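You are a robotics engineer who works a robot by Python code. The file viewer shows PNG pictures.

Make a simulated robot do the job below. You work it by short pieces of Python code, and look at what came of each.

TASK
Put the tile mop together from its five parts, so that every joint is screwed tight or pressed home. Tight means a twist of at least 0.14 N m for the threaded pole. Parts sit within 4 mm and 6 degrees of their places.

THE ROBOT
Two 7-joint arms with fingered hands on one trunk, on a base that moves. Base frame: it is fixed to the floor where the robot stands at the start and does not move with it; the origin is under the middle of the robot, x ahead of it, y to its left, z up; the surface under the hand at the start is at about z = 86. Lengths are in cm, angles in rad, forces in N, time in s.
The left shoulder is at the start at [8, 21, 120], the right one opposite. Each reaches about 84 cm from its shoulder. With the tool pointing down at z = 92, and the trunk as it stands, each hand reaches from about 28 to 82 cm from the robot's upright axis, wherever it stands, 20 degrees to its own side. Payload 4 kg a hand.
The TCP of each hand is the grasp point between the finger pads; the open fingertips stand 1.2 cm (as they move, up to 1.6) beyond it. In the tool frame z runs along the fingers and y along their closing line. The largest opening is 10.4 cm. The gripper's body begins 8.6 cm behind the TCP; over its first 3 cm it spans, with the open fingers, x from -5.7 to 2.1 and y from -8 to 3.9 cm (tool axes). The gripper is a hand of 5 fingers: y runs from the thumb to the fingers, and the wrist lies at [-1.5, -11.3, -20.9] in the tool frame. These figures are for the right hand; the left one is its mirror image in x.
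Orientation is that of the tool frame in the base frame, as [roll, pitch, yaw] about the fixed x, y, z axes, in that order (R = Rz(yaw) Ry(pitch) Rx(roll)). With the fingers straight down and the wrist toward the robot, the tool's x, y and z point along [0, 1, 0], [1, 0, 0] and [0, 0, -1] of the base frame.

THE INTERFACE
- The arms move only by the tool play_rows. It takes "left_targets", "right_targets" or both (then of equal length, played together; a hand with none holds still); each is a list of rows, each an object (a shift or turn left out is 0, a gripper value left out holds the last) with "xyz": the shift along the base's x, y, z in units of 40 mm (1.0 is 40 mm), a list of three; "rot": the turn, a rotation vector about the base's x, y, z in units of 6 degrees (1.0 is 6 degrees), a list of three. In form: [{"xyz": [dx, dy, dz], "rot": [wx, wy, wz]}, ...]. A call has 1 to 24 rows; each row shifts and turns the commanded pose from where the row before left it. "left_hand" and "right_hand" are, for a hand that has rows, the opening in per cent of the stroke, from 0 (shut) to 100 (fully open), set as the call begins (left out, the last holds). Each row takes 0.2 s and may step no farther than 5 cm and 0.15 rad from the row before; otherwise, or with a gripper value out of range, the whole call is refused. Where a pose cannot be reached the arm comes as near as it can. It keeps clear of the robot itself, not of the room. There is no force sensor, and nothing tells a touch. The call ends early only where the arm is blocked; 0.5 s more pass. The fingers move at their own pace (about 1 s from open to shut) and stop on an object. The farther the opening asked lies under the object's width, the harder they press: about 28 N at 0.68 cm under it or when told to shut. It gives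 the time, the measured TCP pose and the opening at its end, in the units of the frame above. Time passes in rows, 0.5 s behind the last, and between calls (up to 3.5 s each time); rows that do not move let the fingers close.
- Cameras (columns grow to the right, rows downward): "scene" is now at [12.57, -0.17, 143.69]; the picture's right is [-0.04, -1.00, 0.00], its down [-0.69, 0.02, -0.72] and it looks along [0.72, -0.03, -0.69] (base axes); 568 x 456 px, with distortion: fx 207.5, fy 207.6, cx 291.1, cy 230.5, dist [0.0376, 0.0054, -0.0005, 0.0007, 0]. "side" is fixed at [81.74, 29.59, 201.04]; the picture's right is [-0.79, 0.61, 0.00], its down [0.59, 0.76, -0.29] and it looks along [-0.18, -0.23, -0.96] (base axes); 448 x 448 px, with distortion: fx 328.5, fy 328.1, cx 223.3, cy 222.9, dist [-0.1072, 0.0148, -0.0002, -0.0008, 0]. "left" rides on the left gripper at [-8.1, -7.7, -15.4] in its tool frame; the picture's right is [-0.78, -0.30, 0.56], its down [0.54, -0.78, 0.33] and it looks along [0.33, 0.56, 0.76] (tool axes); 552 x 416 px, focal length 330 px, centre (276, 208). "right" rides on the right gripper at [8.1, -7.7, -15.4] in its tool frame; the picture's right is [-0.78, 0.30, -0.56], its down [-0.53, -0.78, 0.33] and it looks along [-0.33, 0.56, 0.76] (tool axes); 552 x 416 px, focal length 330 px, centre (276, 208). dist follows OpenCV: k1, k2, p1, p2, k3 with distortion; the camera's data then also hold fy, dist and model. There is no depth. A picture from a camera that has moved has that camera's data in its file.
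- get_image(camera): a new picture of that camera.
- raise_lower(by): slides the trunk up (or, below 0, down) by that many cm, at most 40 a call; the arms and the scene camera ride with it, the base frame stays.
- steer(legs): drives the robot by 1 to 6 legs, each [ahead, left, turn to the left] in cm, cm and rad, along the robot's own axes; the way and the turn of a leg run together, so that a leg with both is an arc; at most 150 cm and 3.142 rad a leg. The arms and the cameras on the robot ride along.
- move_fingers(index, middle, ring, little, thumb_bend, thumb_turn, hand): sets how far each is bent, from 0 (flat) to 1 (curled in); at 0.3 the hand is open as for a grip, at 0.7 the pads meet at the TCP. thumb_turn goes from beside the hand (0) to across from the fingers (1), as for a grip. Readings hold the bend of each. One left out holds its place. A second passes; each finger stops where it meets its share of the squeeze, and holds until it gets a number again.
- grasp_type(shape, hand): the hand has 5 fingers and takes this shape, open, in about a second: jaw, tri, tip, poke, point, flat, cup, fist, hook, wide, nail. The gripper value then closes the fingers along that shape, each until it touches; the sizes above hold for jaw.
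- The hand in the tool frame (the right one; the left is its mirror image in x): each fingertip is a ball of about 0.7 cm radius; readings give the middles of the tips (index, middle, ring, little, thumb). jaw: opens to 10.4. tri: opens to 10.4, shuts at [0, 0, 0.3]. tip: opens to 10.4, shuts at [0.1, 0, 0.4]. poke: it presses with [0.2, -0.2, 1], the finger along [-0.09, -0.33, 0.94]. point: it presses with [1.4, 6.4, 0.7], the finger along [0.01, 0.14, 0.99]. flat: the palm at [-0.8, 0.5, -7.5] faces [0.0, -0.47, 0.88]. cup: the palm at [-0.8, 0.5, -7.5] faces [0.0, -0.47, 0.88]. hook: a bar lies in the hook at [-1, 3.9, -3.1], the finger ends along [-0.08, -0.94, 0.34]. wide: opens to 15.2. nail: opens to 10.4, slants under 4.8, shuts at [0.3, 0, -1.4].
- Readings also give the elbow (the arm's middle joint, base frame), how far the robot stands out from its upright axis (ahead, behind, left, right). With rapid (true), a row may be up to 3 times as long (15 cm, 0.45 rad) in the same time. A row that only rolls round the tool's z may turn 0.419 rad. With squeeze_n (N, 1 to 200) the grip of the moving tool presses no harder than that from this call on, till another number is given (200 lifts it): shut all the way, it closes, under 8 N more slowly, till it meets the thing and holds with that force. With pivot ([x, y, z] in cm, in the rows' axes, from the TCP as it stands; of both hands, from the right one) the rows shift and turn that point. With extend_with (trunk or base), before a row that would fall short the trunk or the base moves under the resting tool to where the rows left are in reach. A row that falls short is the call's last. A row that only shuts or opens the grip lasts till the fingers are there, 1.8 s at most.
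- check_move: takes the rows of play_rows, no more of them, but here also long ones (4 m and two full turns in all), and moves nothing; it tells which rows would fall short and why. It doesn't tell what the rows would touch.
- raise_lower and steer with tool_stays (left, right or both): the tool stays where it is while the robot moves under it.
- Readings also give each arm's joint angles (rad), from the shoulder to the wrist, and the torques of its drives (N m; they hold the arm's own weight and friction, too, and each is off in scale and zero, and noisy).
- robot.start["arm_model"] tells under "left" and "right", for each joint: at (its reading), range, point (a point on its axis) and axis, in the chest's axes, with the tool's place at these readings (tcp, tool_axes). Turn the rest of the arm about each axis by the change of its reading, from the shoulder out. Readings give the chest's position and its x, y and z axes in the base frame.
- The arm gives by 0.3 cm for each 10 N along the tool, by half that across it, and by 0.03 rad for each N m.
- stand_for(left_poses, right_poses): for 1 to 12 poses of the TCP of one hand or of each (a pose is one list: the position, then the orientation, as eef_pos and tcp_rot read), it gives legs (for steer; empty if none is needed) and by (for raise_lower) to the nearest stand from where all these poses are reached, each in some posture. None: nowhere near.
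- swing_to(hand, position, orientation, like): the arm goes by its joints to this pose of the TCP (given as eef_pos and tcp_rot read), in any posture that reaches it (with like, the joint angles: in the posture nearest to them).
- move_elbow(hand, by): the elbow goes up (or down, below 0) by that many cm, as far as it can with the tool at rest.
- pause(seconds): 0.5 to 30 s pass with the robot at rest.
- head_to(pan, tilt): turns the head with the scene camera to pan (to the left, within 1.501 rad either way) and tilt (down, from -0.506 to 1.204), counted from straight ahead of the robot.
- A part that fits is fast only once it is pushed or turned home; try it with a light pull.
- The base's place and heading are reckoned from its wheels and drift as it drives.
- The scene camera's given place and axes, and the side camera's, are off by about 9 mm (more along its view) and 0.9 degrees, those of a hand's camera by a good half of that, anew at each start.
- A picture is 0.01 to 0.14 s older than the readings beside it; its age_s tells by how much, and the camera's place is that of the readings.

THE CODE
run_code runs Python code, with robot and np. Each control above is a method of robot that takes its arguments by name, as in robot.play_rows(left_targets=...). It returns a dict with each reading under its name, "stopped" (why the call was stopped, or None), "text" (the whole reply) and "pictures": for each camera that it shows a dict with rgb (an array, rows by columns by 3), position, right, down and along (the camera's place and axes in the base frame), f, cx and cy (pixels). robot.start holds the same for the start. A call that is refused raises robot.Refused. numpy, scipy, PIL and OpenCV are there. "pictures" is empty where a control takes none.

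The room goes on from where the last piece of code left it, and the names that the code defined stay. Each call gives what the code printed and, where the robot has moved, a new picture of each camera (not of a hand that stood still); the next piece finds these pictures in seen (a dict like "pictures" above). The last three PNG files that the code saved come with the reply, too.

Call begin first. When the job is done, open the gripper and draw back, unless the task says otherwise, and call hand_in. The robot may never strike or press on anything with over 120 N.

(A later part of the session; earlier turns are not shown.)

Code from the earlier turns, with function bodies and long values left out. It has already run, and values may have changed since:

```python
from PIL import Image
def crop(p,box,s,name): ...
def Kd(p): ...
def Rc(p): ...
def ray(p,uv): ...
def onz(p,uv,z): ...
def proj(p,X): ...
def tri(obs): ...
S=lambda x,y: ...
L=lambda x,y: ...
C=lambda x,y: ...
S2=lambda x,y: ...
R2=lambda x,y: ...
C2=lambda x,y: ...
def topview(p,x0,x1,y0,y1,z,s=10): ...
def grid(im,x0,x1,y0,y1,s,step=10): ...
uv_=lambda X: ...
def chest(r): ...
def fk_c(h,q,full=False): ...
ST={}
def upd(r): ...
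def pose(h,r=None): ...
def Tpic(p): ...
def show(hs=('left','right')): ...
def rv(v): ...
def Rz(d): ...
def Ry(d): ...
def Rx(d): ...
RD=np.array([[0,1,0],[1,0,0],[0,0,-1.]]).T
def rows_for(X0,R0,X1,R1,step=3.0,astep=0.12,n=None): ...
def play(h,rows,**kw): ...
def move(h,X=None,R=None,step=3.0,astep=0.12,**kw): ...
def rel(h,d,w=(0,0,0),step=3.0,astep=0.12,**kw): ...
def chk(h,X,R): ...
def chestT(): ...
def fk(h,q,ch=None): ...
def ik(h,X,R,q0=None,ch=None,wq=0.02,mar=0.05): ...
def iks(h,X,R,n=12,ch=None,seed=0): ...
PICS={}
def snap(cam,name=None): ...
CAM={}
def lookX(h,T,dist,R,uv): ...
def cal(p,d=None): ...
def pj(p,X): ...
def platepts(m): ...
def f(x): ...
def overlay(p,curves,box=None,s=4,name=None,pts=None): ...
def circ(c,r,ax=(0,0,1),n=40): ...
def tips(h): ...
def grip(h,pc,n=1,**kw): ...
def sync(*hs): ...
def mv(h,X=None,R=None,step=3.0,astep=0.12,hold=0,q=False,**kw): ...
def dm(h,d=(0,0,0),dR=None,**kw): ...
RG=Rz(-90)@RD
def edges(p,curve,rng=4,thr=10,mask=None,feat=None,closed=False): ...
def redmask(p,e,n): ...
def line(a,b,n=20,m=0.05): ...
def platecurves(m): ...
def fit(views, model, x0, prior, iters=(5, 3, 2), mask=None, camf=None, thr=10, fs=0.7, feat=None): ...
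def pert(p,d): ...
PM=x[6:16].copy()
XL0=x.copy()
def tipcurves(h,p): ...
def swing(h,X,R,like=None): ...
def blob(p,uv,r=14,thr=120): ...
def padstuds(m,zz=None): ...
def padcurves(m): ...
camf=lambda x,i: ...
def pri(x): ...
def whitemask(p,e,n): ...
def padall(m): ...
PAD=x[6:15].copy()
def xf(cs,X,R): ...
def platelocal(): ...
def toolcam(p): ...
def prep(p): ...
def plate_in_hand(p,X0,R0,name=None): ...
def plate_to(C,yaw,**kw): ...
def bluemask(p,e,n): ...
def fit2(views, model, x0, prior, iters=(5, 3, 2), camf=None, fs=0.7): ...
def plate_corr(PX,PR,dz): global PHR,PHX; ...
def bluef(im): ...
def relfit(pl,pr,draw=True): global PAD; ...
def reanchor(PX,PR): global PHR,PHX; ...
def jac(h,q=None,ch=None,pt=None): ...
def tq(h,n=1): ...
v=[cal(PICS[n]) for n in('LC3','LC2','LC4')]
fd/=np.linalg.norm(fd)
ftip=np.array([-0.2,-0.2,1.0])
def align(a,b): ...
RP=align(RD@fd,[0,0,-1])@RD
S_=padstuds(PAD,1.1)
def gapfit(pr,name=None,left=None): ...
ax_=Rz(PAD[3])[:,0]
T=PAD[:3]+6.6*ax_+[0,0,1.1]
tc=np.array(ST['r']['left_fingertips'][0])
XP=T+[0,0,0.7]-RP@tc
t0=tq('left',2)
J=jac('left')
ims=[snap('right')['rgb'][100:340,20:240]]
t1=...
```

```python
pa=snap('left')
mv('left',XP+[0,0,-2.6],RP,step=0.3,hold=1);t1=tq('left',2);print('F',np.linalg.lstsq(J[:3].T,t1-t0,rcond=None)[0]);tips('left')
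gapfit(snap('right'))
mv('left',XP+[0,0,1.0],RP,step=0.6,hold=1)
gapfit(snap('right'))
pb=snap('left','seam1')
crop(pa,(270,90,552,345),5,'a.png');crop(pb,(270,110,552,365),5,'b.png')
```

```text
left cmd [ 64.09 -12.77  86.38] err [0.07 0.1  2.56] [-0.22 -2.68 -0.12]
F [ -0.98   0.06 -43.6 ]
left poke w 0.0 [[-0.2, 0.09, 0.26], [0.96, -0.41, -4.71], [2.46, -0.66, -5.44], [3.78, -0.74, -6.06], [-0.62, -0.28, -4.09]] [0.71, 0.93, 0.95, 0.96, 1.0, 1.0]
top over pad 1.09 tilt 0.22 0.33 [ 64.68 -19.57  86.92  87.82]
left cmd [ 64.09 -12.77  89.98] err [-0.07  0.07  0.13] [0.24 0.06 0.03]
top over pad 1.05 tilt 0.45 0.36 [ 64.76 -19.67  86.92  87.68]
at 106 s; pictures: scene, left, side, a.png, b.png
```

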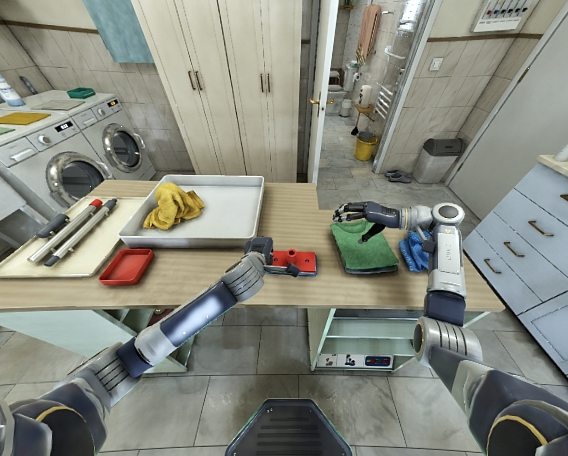

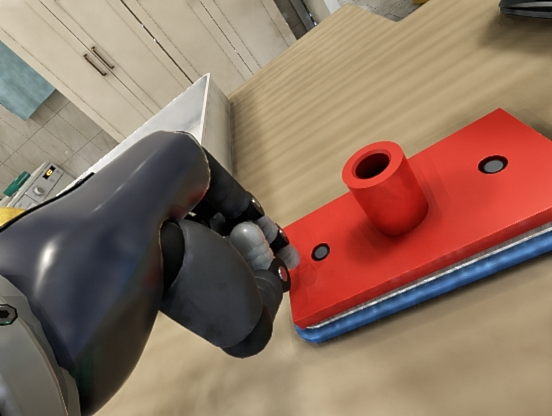

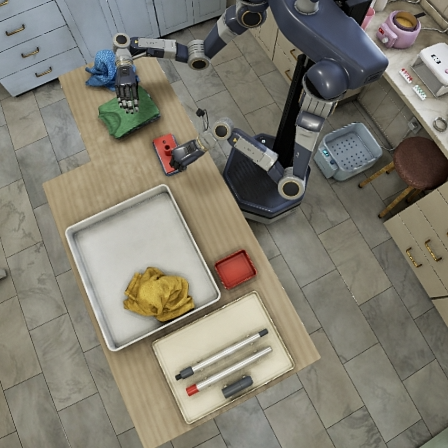

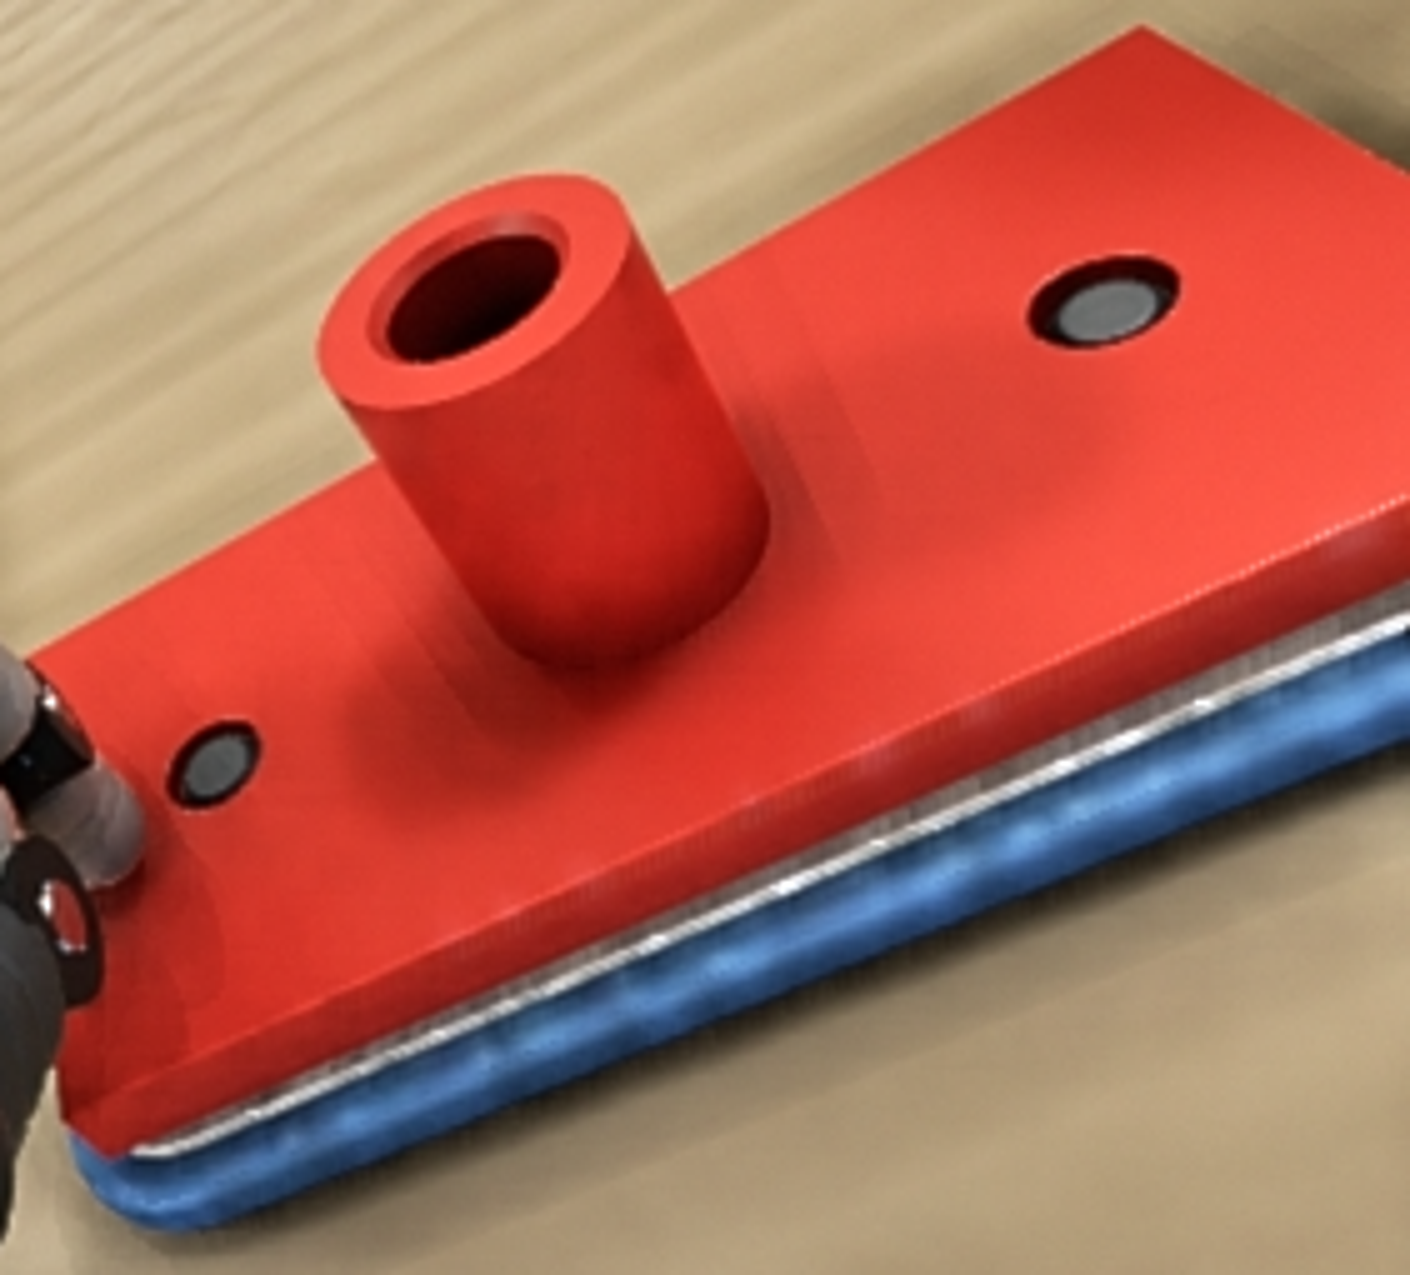

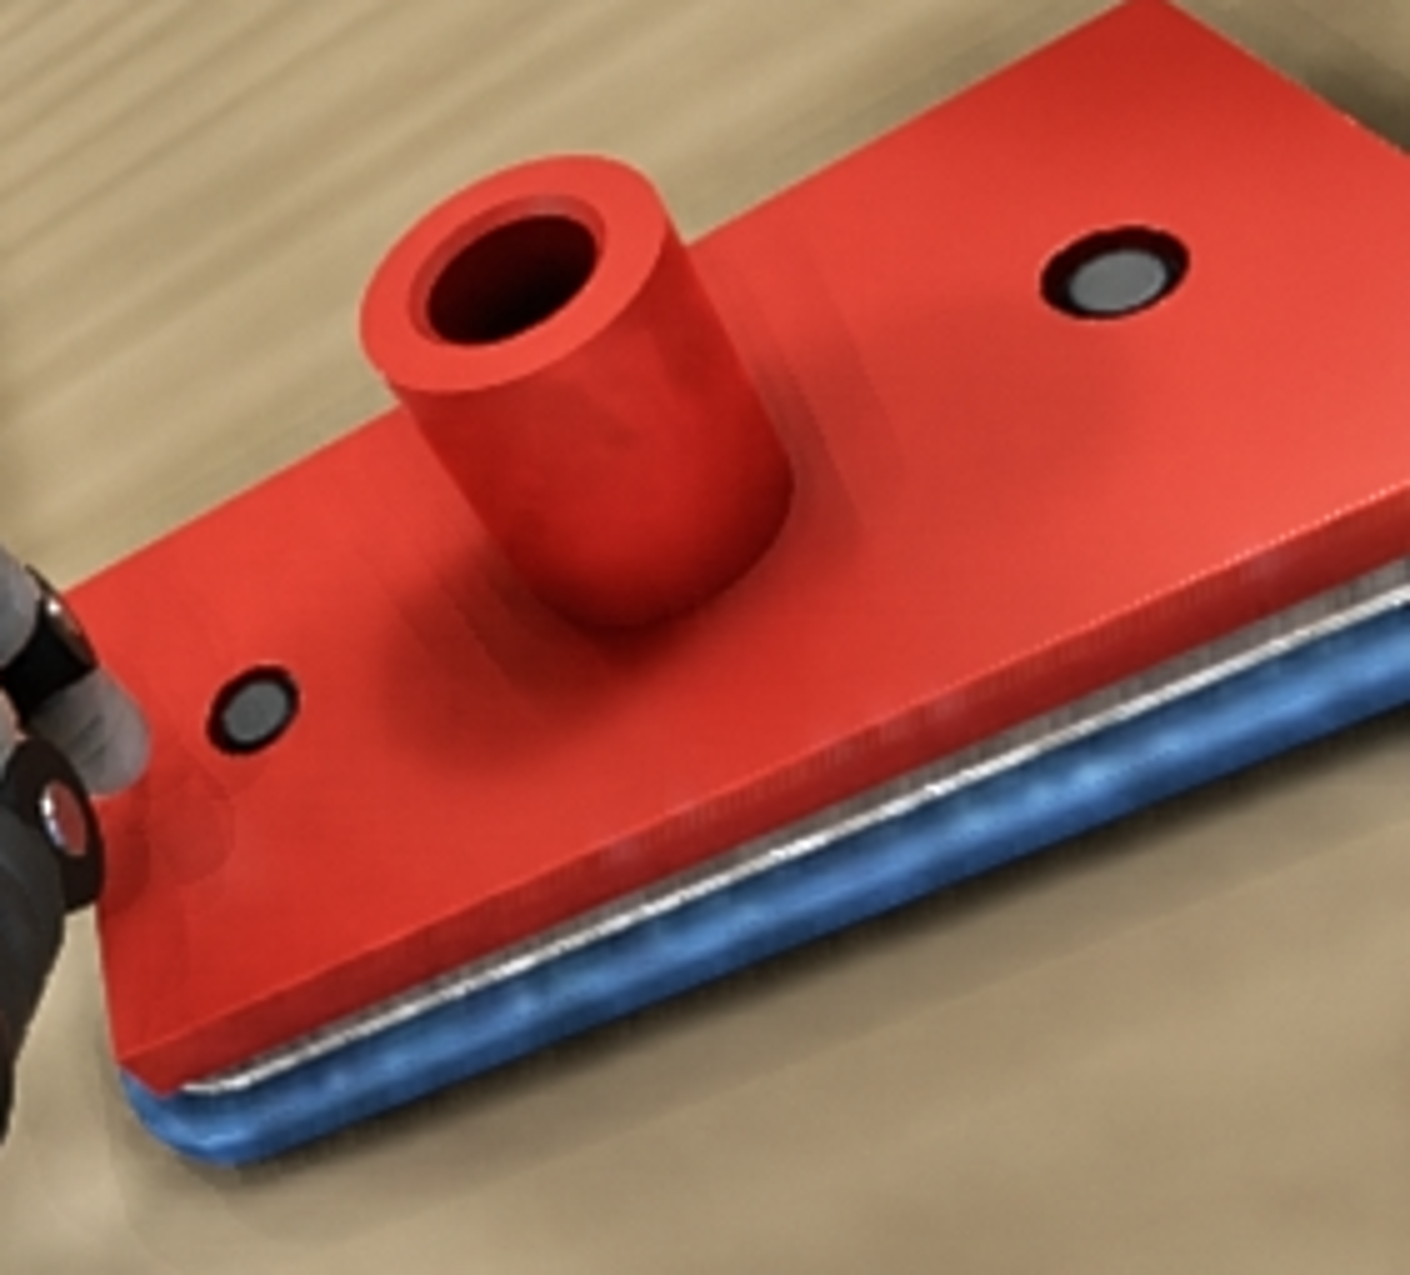

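```python
mv('left',XP+[-1,7,5],RP,step=2)
M=np.diag([1,-1,1.]);Mt=np.diag([-1,1,1.])
mir=lambda R:M@R@Mt
RPr=mir(RP);tcr=np.array([0.2,0.15,0.3])
T=PAD[:3]-6.5*ax_+[0,0,1.1];XPr=T+[0,0,0.7]-RPr@tcr
mv('right',[66,-37,106])
upd(robot.grasp_type(shape='poke',hand='right'))
q,e=ik('right',XPr+[0,-4,17],RPr,[0.66,0.64,-1.2,1.82,0.2,-1.2,0.8]);print(q,e)
swing('right',XPr+[0,-4,17],RPr,q);tips('right')
```

```text
left cmd [63.09 -5.77 93.98] err [ 0.12 -0.17  0.06] [ 0.12 -0.06 -0.08]
right cmd [ 66. -37. 106.] err [-0.03 -0.05 -0.12] [-0.06 -0.1  -0.1 ]
[ 0.53  0.93 -0.99  2.05  0.29 -1.64  0.82] 7.562033938459763e-05
right pos [ 64.27 -30.27 105.89] x [-0.02  1.    0.09] y [ 0.94 -0.01  0.33] z [ 0.33  0.1  -0.94] w 0.0 
   q [0.703, 1.183, -1.251, 2.066, 0.469, -1.525, 1.1] tq [-0.39, 9.56, 3.79, 0.24, -1.09, 0.61, 0.01] elb [ 40.25 -59.81 108.08] bend [0.71, 0.93, 0.95, 0.96, 1.0, 1.0]
t 114.6 chest [ 12.11 -19.94 120.25] hd 0.016000000000000014
right poke w 0.0 [[0.19, -0.02, 0.32], [-0.91, -0.36, -4.74], [-2.53, -0.71, -5.47], [-3.73, -0.91, -6.09], [0.61, -0.26, -4.12]] [0.71, 0.93, 0.95, 0.96, 1.0, 1.0]
at 115 s; pictures: scene, right, left, side
```

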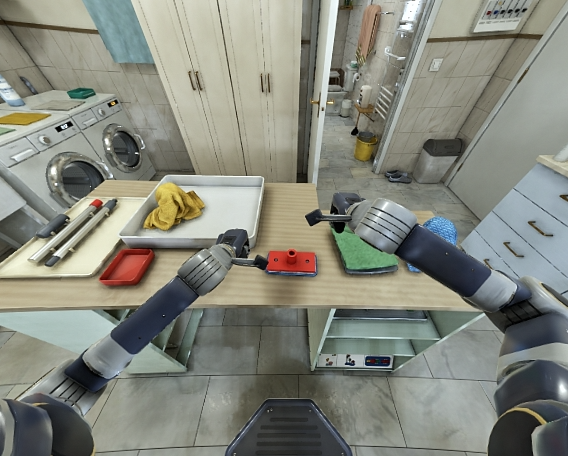

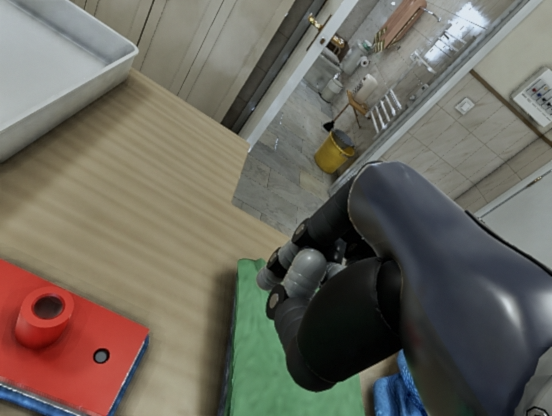

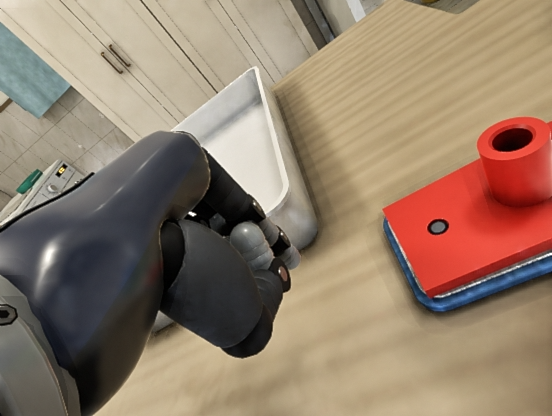

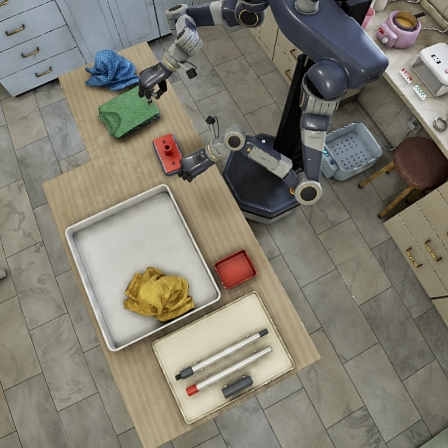

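```python
mv('left',[61,6,101],RP)
mv('right',XPr+[0,0,5],RPr);mv('right',XPr+[0,0,1.0],RPr,step=1.5,hold=1)
pa=snap('right');t0=tq('right',2);J=jac('right')
for dz in(-0.8,-1.7,-2.6):
    mv('right',XPr+[0,0,dz],RPr,step=0.3,hold=1);t1=tq('right',2);print('F',np.linalg.lstsq(J[:3].T,t1-t0,rcond=None)[0],pose('right')[0])
mv('right',XPr+[0,0,1.0],RPr,step=0.6,hold=1);pb=snap('right')
crop(pa,(0,110,282,365),5,'a.png');crop(pb,(0,110,282,365),5,'b.png')
```

```text
left cmd [ 61.   6. 101.] err [ 0.24  0.08 -0.09] [ 0.12 -0.11 -0.13]
right cmd [ 64.3  -26.27  93.94] err [-0.19  0.09  0.24] [0.22 0.01 0.16]
right cmd [ 64.3  -26.27  89.94] err [0.15 0.02 0.05] [0.22 0.01 0.16]
right cmd [ 64.3  -26.27  88.14] err [-0.04  0.03  0.73] [ 0.46 -0.62  0.28]
F [ -0.39  -0.19 -13.25] [ 64.32 -26.37  88.92]
right cmd [ 64.3  -26.27  87.24] err [-0.14 -0.01  1.73] [ 0.19 -1.31 -0.01]
F [  4.06   0.88 -30.43] [ 64.19 -26.29  88.94]
right cmd [ 64.3  -26.27  86.34] err [-0.35  0.11  2.46] [ 0.67 -2.21  0.18]
F [  8.93   2.66 -46.14] [ 63.93 -26.16  88.8 ]
right cmd [ 64.3  -26.27  89.94] err [ 0.07 -0.04  0.18] [-0.06  0.11 -0.17]
at 128 s; pictures: scene, right, left, side, a.png, b.png
```

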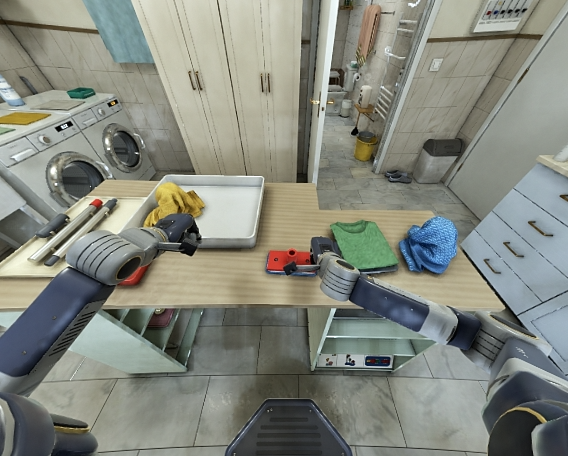

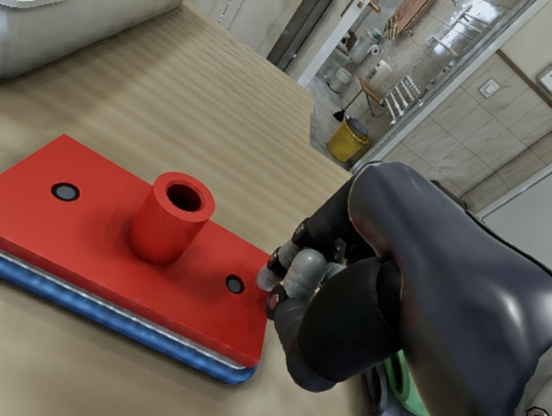

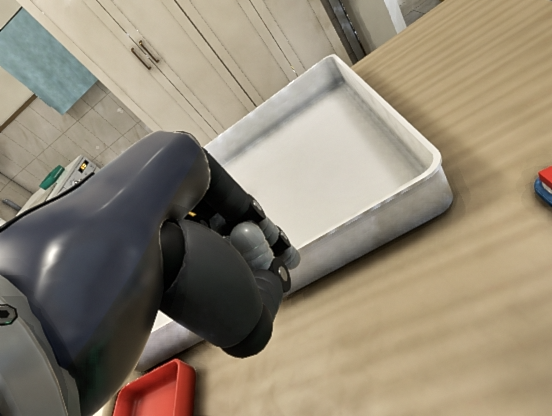

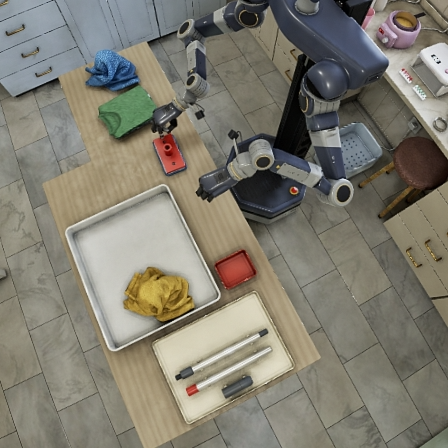

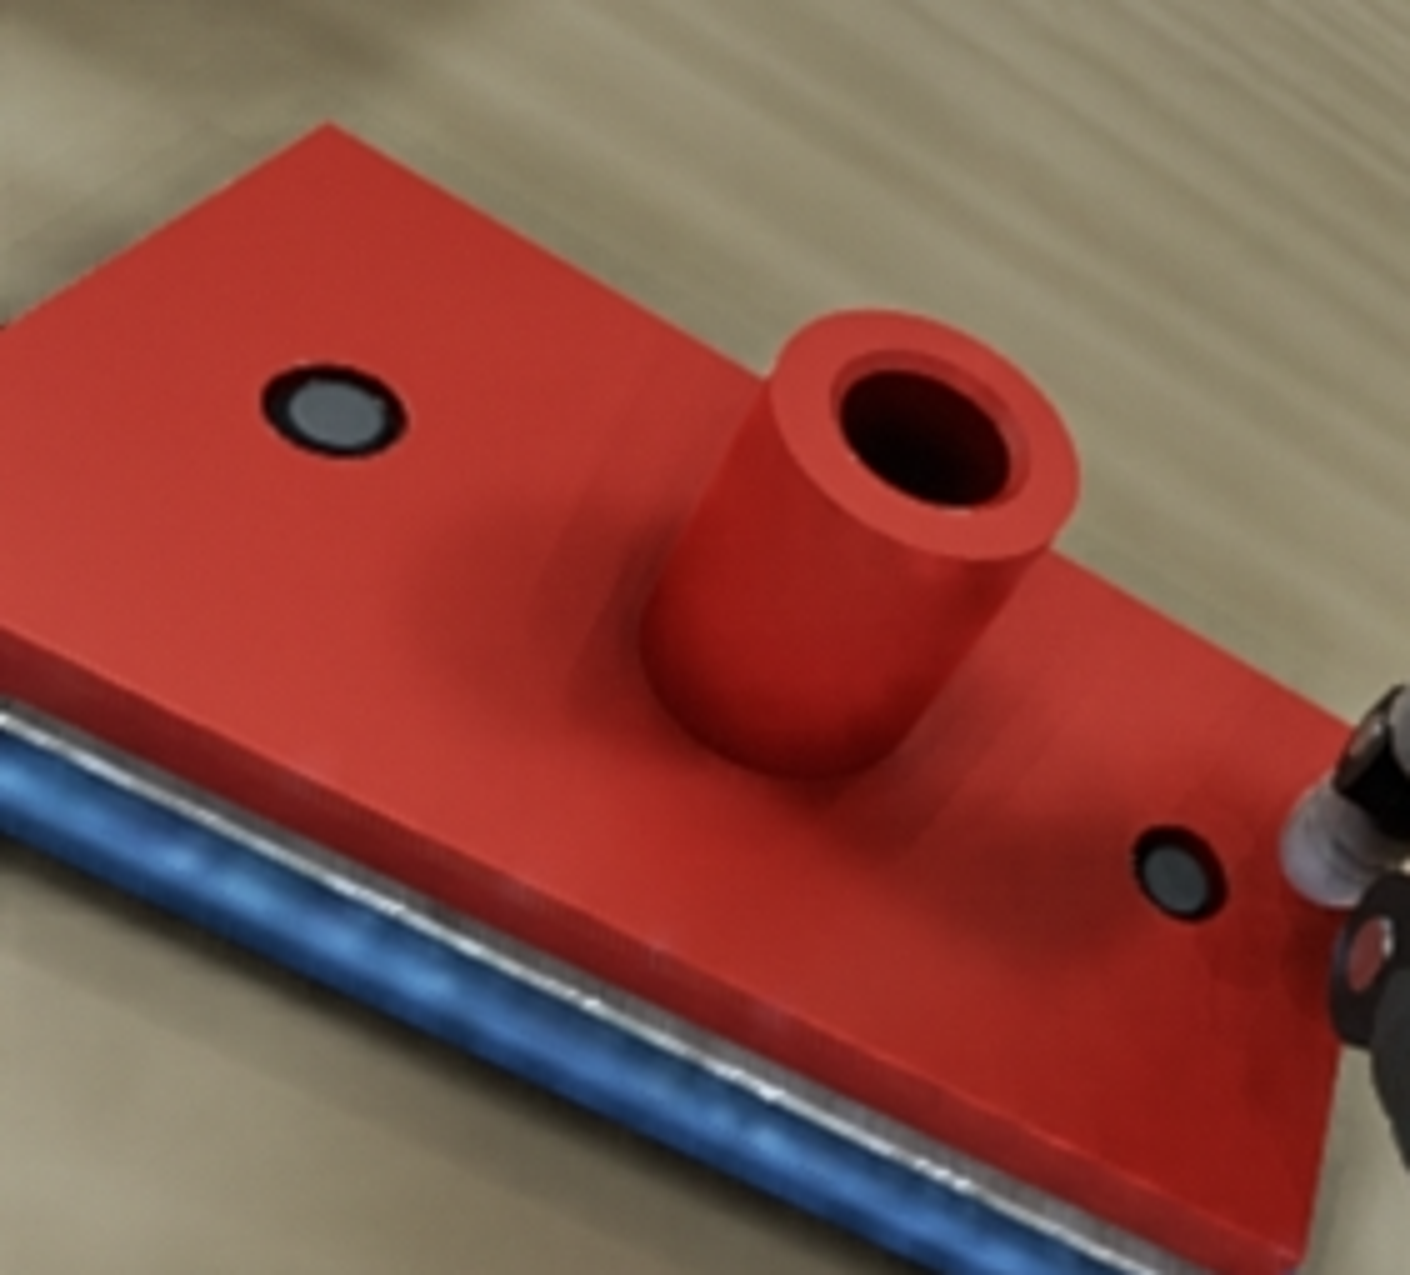

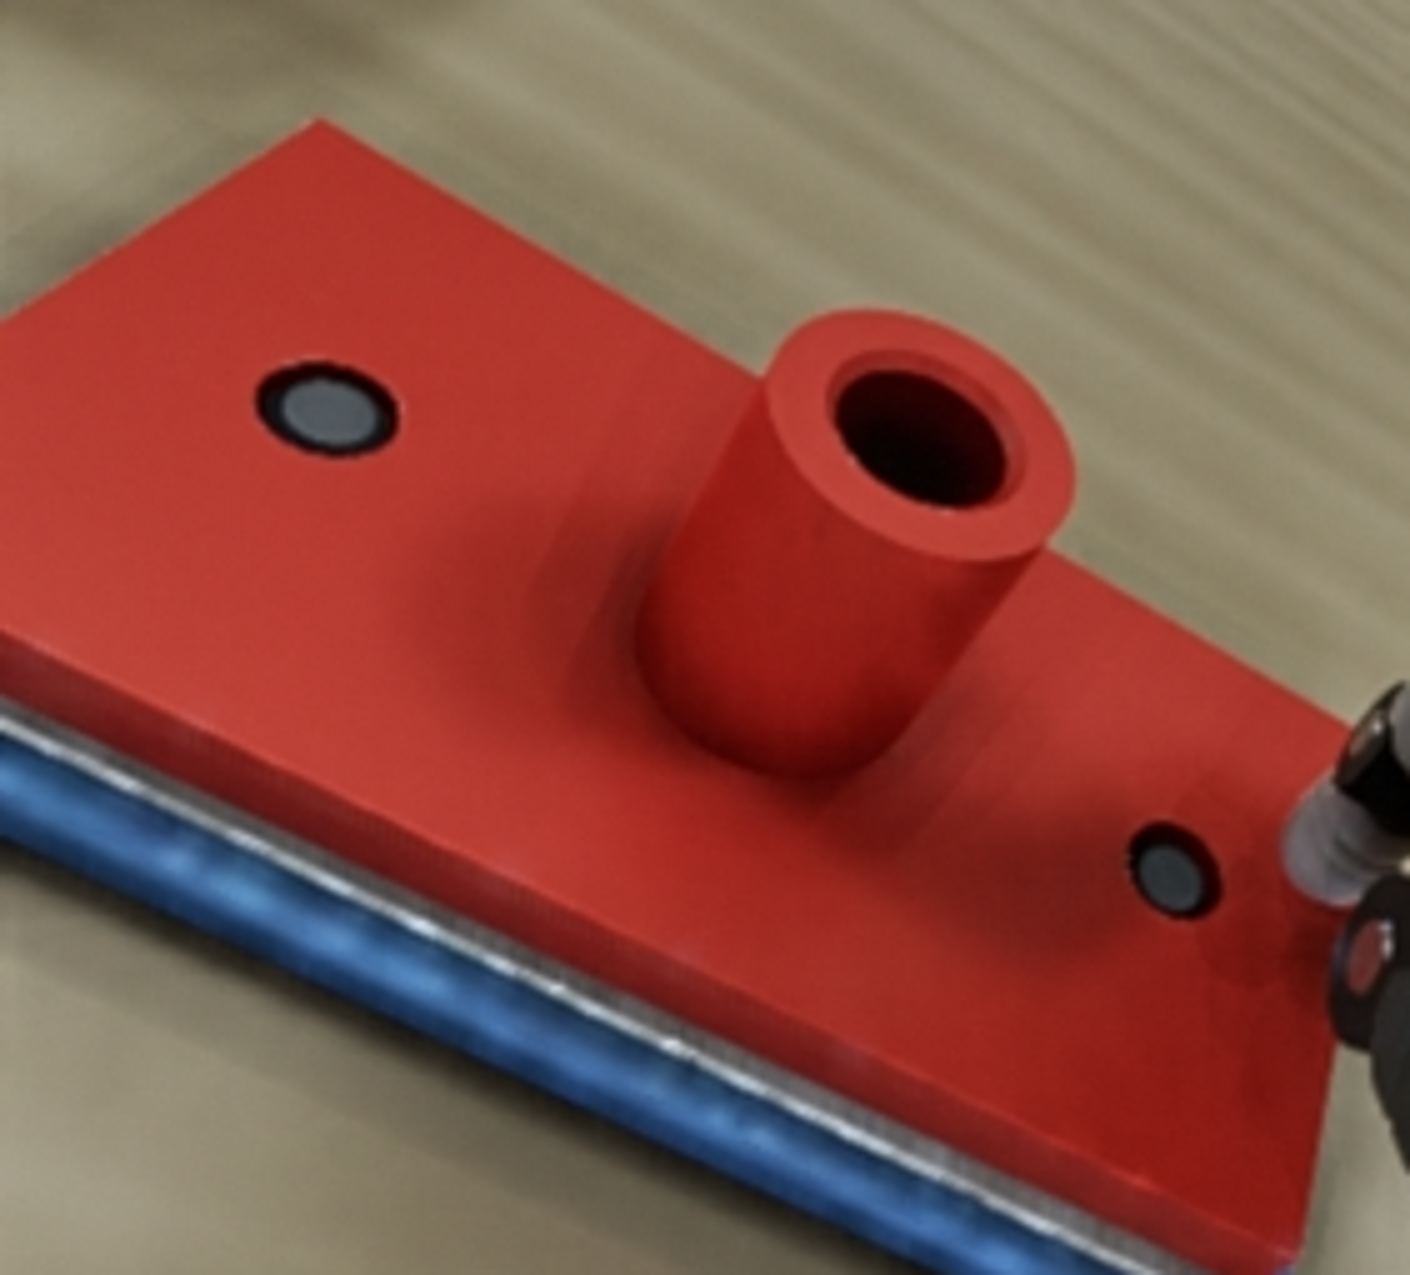

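```python
dm('right',[0,0,10],step=2)
upd(robot.grasp_type(shape='tri',hand='right'))
SK=np.array([64.68,-19.6,0])
Rr=Rz(25)@RD
mv('right',SK+[0,0,99],Rr,right_hand=60)
Rl=Rz(-50)@Ry(-55)@RD
Xl=lookX('left',[64.7,-19.6,89],33,Rl,(450,260));print(Xl,Xl+Rl@CAM['left'][0],Xl+Rl@np.array([1.5,-11.3,-20.9]),ik('left',Xl,Rl))
mv('right',SK+[0,0,90.3],Rr,step=2,hold=1)
p=cal(snap('right'));PMn=np.r_[PAD[:2],87.98,PAD[3],PM[4:]]
overlay(p,platecurves(PMn)+tipcurves('right',p),(50,130,350,400),3,'a.png');
```

```text
right cmd [ 64.3  -26.27  99.94] err [ 0.18 -0.14  0.11] [-0.06  0.11 -0.17]
right cmd [ 64.68 -19.6   99.  ] err [ 0.15  0.04 -0.18] [-0.33 -0.11 -0.12]
[61.82 -4.1  98.27] [ 44.78   3.91 100.81] [ 47.79  14.95 101.  ] (array([ 1.47,  0.47, -1.37,  1.69,  1.94, -0.92, -1.35]), np.float64(0.0014653099603802759))
right cmd [ 64.68 -19.6   90.3 ] err [-0.01 -0.09 -0.18] [-0.19  0.01  0.16]
at 133 s; pictures: scene, right, side, a.png
```

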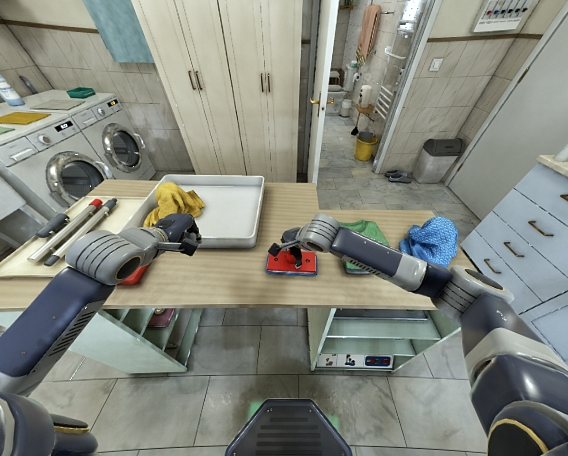

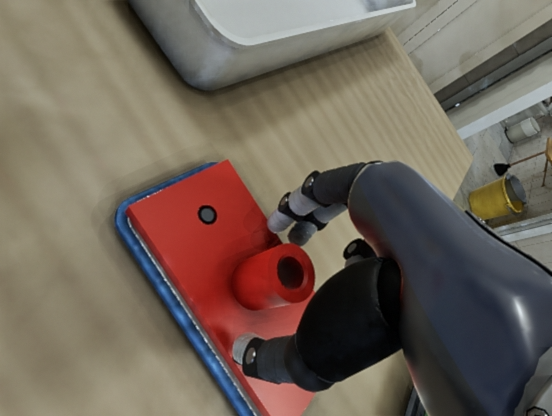

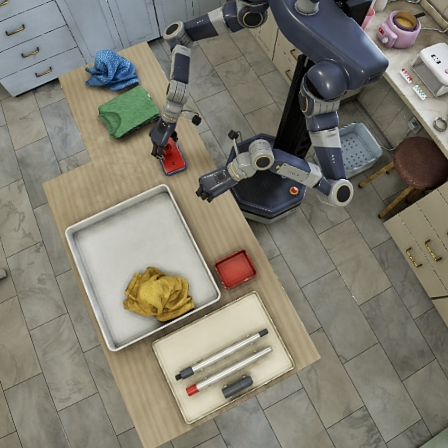

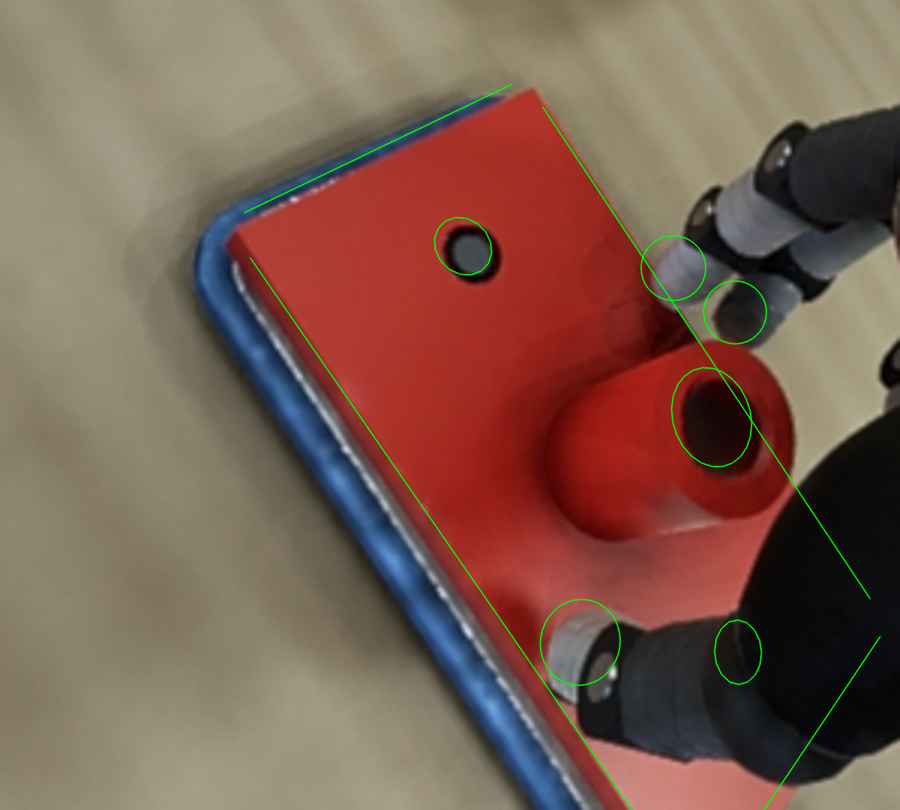

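```python
mv('left',[60,-3,99],Rl)
dm('right',[0,-0.1,0.1])
grip('right',0,3,squeeze_n=14)
snap('left','u0')
dm('right',[0,0,7],step=0.8,hold=3);tips('right')
p=snap('left','u1');crop(p,(330,100,552,330),5,'a.png')
```

```text
left cmd [60. -3. 99.] err [-0.08  0.1   0.04] [-0.23  0.03 -0.01]
right cmd [ 64.68 -19.7   90.4 ] err [-0.17 -0.13 -0.14] [-0.09  0.06  0.16]
right tri w 2.57 [[0.87, 1.95, 0.41], [-0.93, 1.71, 0.41], [-2.53, -0.62, -6.23], [-3.53, -0.66, -6.83], [0.0, -2.2, 0.25]] [0.61, 0.63, 1.0, 1.0, 0.59, 1.0]
right cmd [ 64.68 -19.7   97.4 ] err [ 0.1  -0.08  0.02] [-0.19  0.01  0.22]
right tri w 2.44 [[0.87, 1.95, 0.41], [-0.93, 1.71, 0.41], [-2.57, -0.38, -6.59], [-3.7, -0.48, -7.06], [0.14, -2.11, 0.38]] [0.61, 0.63, 1.0, 1.0, 0.59, 1.0]
at 141 s; pictures: scene, right, left, side, a.png
```

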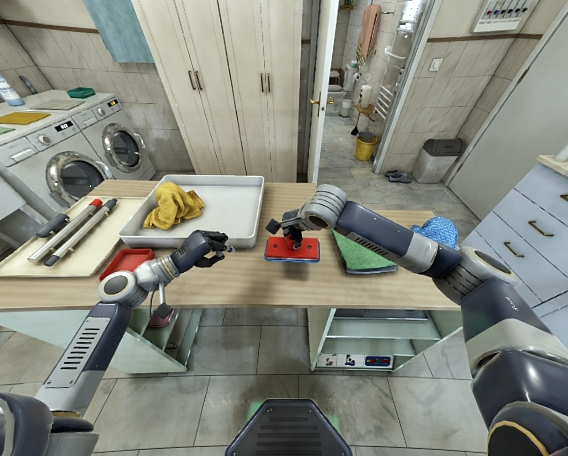

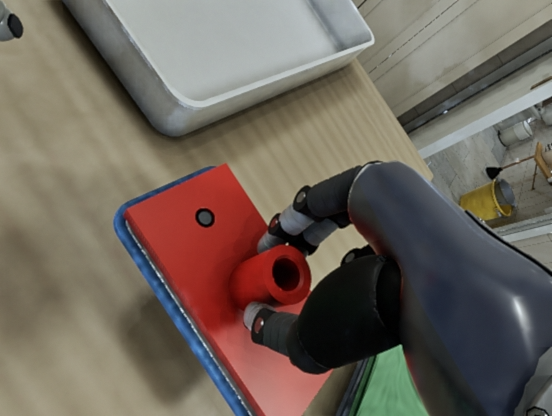

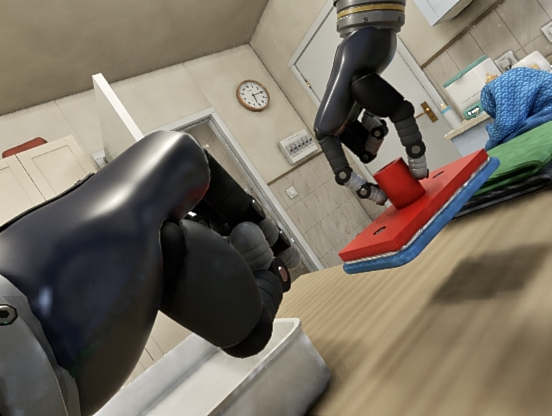

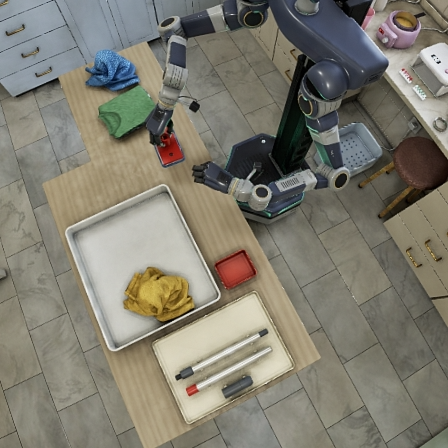

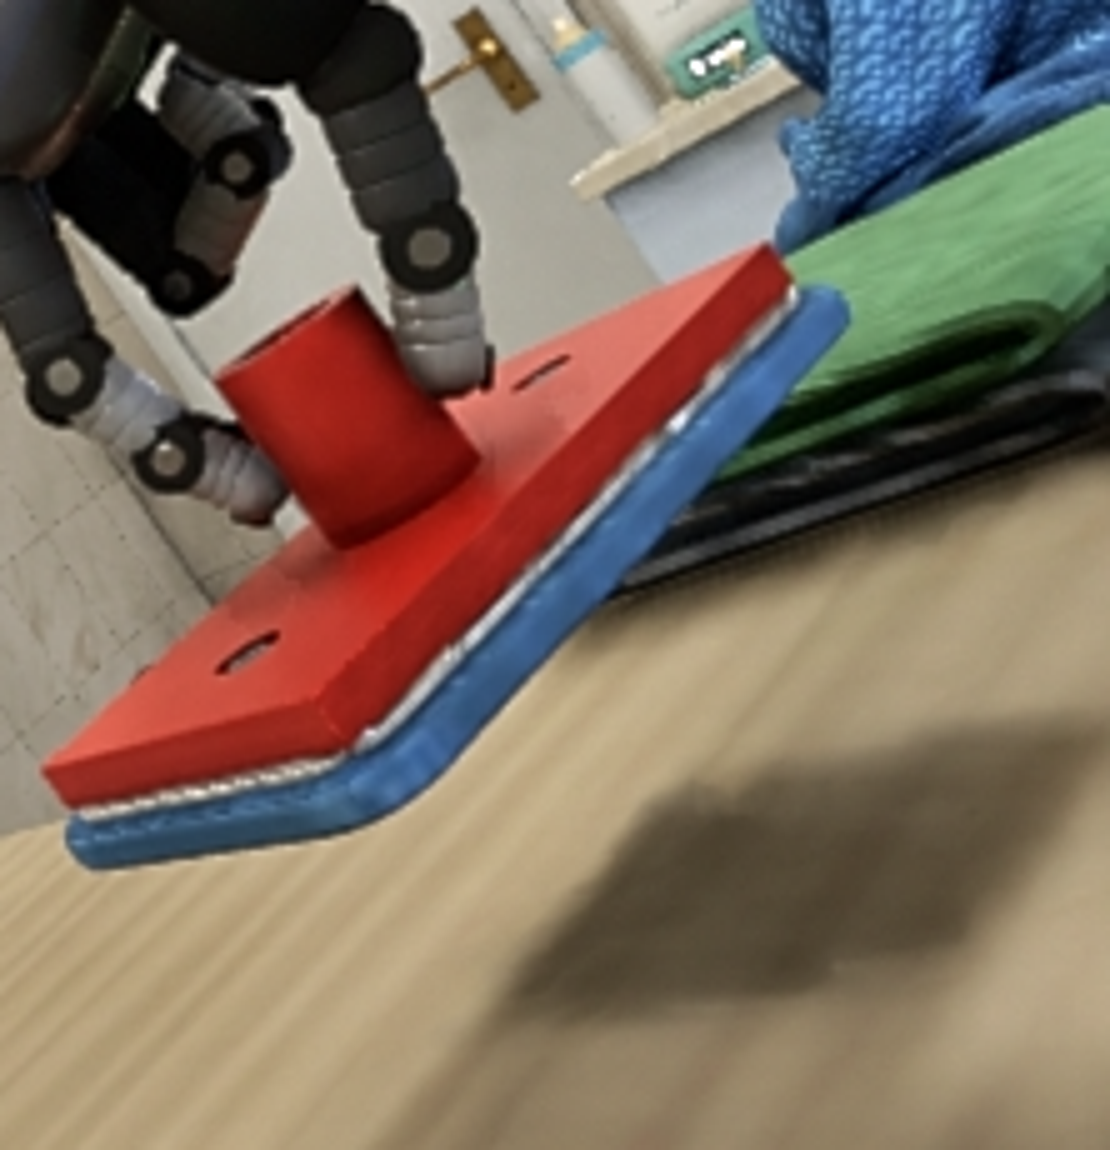

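```python
dm('right',[0,0,7.3],step=1.2,hold=2)
p=snap('left','u2');crop(p,(280,40,500,230),5,'a.png')
mv('right',[64.68,-19.7,91.2],step=1.5);mv('right',[64.68,-19.7,90.3],step=0.3,hold=1)
grip('right',60,2);dm('right',[0,0,10],step=2)
snap('left','u3')
```

```text
right cmd [ 64.68 -19.7  104.7 ] err [ 0.1  -0.11 -0.05] [-0.09  0.06  0.16]
right cmd [ 64.68 -19.7   91.2 ] err [-0.14 -0.03 -0.13] [-0.19  0.01  0.16]
right cmd [ 64.68 -19.7   90.3 ] err [-0.04  0.09  0.01] [-0.04 -0.06  0.22]
right tri w 6.21 [[0.93, 3.84, 0.31], [-0.94, 3.86, 0.43], [-2.49, -0.6, -5.68], [-3.6, -0.74, -6.19], [0.03, -3.93, 0.26]] [0.46, 0.46, 0.95, 0.96, 0.47, 1.0]
right cmd [ 64.68 -19.7  100.3 ] err [-0.11 -0.26  0.03] [-0.19  0.01  0.16]
at 149 s; pictures: scene, right, side, a.png
```

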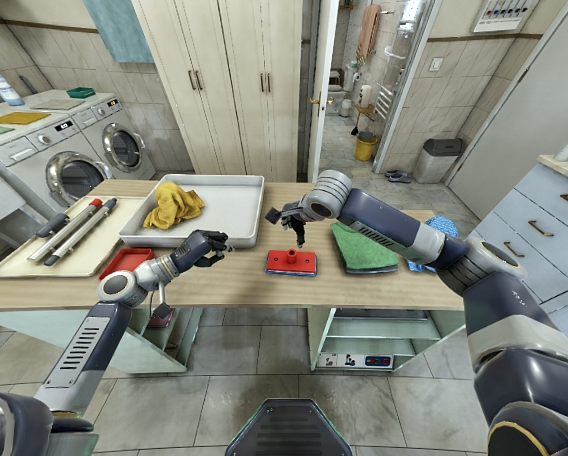

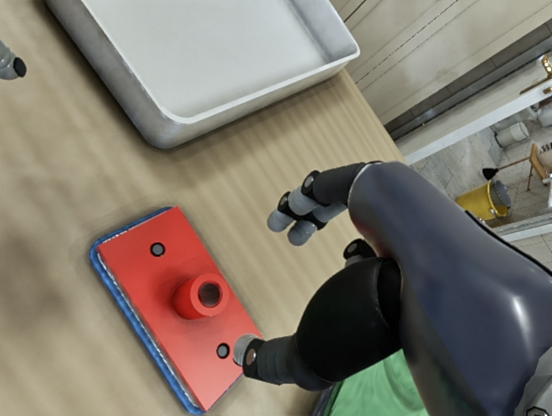

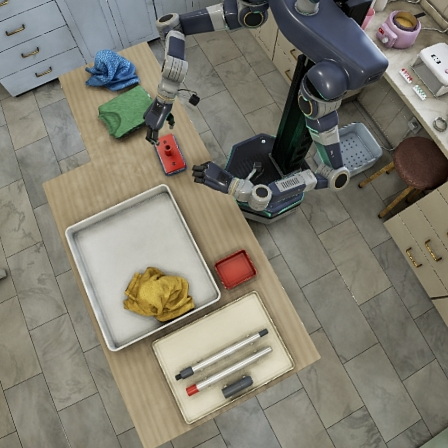

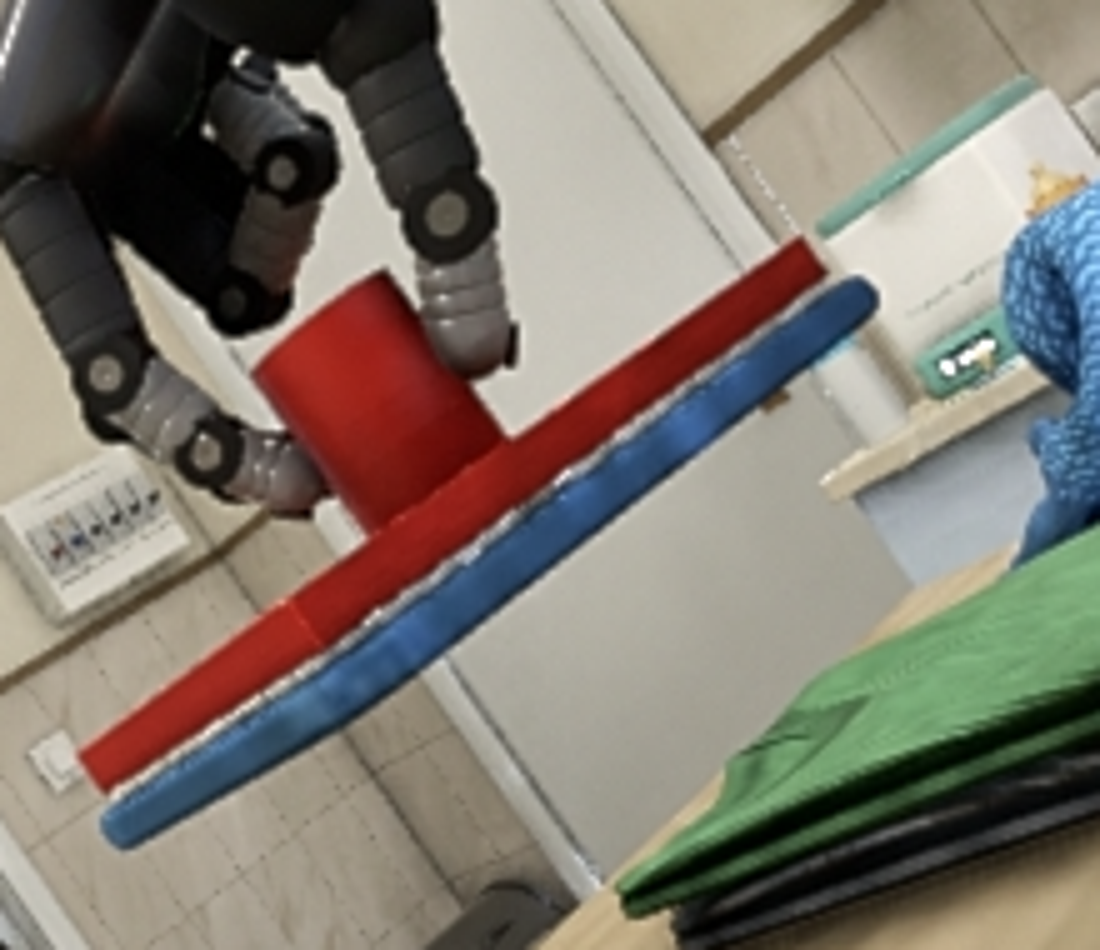

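```python
def RS(h,psi):
    zt=np.array([np.cos(np.radians(psi)),np.sin(np.radians(psi)),0]);xt=np.array([0,0,-1. if h=='left' else 1.])
    return np.array([xt,np.cross(zt,xt),zt]).T
mv('right',[58,-42,108],RD);upd(robot.grasp_type(shape='jaw',hand='right'))
mv('left',[60,2,108],Rz(-45)@RD);upd(robot.grasp_type(shape='jaw',hand='left'));show()
for (bu,bv,hd) in[(14,42,-35),(14,40,-25),(15,45,-45),(15,38,-45)]:
    ch=(np.array([bu,bv,120.]),Rz(hd));print(bu,bv,hd)
    for X,R in[([79.5,54,88.3],RG),([79.5,59.6,88.3],RG),([79,65,88.8],RG),([92,60,98],RD),([88,52,99],Rz(60)@RD),([88,48,100],Rz(90)@RD),([70,45,115],RS('left',-90))]:
        q,e=ik('left',np.array(X,float),R,[0.47,1.15,-0.85,1.0,1.0,-1.6,-0.6],ch);print('  ',X,q,round(e,2))
```

```text
right cmd [ 58. -42. 108.] err [-0.04 -0.1  -0.26] [0.29 0.02 0.3 ]
left cmd [ 60.   2. 108.] err [0.   0.08 0.01] [-0.15  0.02 -0.19]
left pos [ 60.01   2.11 108.04] x [ 0.71  0.7  -0.  ] y [ 0.7  -0.71  0.  ] z [ 0. -0. -1.] w 9.43 
   q [1.164, 1.772, -1.405, 1.726, 1.944, -1.063, -0.243] tq [0.62, 10.59, 5.02, -1.66, 0.29, 0.83, 0.03] elb [ 28.91  29.18 125.79] bend [0.34, 0.34, 0.36, 0.4, 0.34, 0.98]
right pos [ 57.96 -42.07 107.74] x [-0.01  1.    0.  ] y [ 1.    0.01 -0.  ] z [-0.  0. -1.] w 9.67 
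   q [0.986, 1.332, -1.007, 2.046, 1.058, -1.761, 0.789] tq [0.0, 10.28, 3.79, -1.12, -0.68, 0.67, -0.01] elb [ 35.09 -65.58 111.54] bend [0.31, 0.3, 0.3, 0.33, 0.33, 0.97]
t 155.9 chest [ 12.02 -20.01 119.92] hd 0.016000000000000014
14 42 -35
   [79.5, 54, 88.3] [ 1.05  0.91 -0.48  0.98  1.04 -1.78 -1.45] 0.0
   [79.5, 59.6, 88.3] [ 1.11  0.95 -0.42  0.88  1.   -1.84 -1.58] 0.0
   [79, 65, 88.8] [ 1.2   1.02 -0.45  0.79  1.03 -1.87 -1.69] 0.0
   [92, 60, 98] [ 0.96  1.02 -0.4   1.11  0.35 -1.42  0.05] 0.0
   [88, 52, 99] [ 0.6   1.1  -0.47  1.03 -0.22 -1.9   1.23] 0.0
   [88, 48, 100] [ 0.27  1.34  0.1   0.5  -0.77 -1.96  1.65] 0.0
   [70, 45, 115] [ 1.11  0.35 -0.12  1.99  1.42 -1.36  0.79] 0.0
14 40 -25
   [79.5, 54, 88.3] [ 0.86  1.01 -0.61  0.83  1.16 -1.69 -1.46] 0.0
   [79.5, 59.6, 88.3] [ 0.93  1.05 -0.57  0.74  1.14 -1.74 -1.59] 0.0
   [79, 65, 88.8] [ 0.98  1.1  -0.5   0.63  1.08 -1.8  -1.71] 0.0
   [92, 60, 98] [ 0.83  1.14 -0.63  0.97  0.52 -1.32  0.15] 0.0
   [88, 52, 99] [ 0.49  1.25 -0.78  0.86  0.11 -1.83  1.39] 0.0
   [88, 48, 100] [ 0.15  1.56 -0.9   0.08  0.28 -1.81  1.84] 0.04
   [70, 45, 115] [ 0.94  0.41 -0.19  1.91  1.4  -1.29  0.78] 0.0
15 45 -45
   [79.5, 54, 88.3] [ 1.23  0.8  -0.38  1.14  0.96 -1.88 -1.44] 0.0
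   [79.5, 59.6, 88.3] [ 1.39  0.88 -0.51  1.05  1.07 -1.87 -1.52] 0.0
   [79, 65, 88.8] [ 1.49  0.94 -0.55  0.96  1.11 -1.9  -1.63] 0.0
   [92, 60, 98] [ 1.19  0.95 -0.42  1.26  0.36 -1.49  0.07] 0.0
   [88, 52, 99] [ 0.7   0.98 -0.29  1.2  -0.41 -1.96  1.11] 0.0
   [88, 48, 100] [ 0.77  2.08 -2.52  1.58  1.52 -1.25 -2.95] 14.15
   [70, 45, 115] [ 1.24  0.28  0.01  2.08  1.43 -1.44  0.8 ] 0.0
15 38 -45
   [79.5, 54, 88.3] [ 1.42  0.9  -0.53  1.02  1.09 -1.87 -1.55] 0.0
   [79.5, 59.6, 88.3] [ 1.51  0.99 -0.61  0.87  1.16 -1.87 -1.68] 0.0
   [79, 65, 88.8] [ 1.55  1.07 -0.59  0.72  1.14 -1.9  -1.82] 0.0
   [92, 60, 98] [ 1.17  0.96 -0.14  1.18  0.27 -1.5  -0.19] 0.0
   [88, 52, 99] [ 1.03  1.02 -0.61  1.26 -0.1  -1.95  1.16] 0.0
   [88, 48, 100] [ 0.94  2.1  -2.52  1.68  1.39 -1.2  -2.95] 14.29
   [70, 45, 115] [ 1.4   0.39  0.07  1.94  1.57 -1.61  0.75] 0.0
at 156 s; pictures: scene, right, left, side
```

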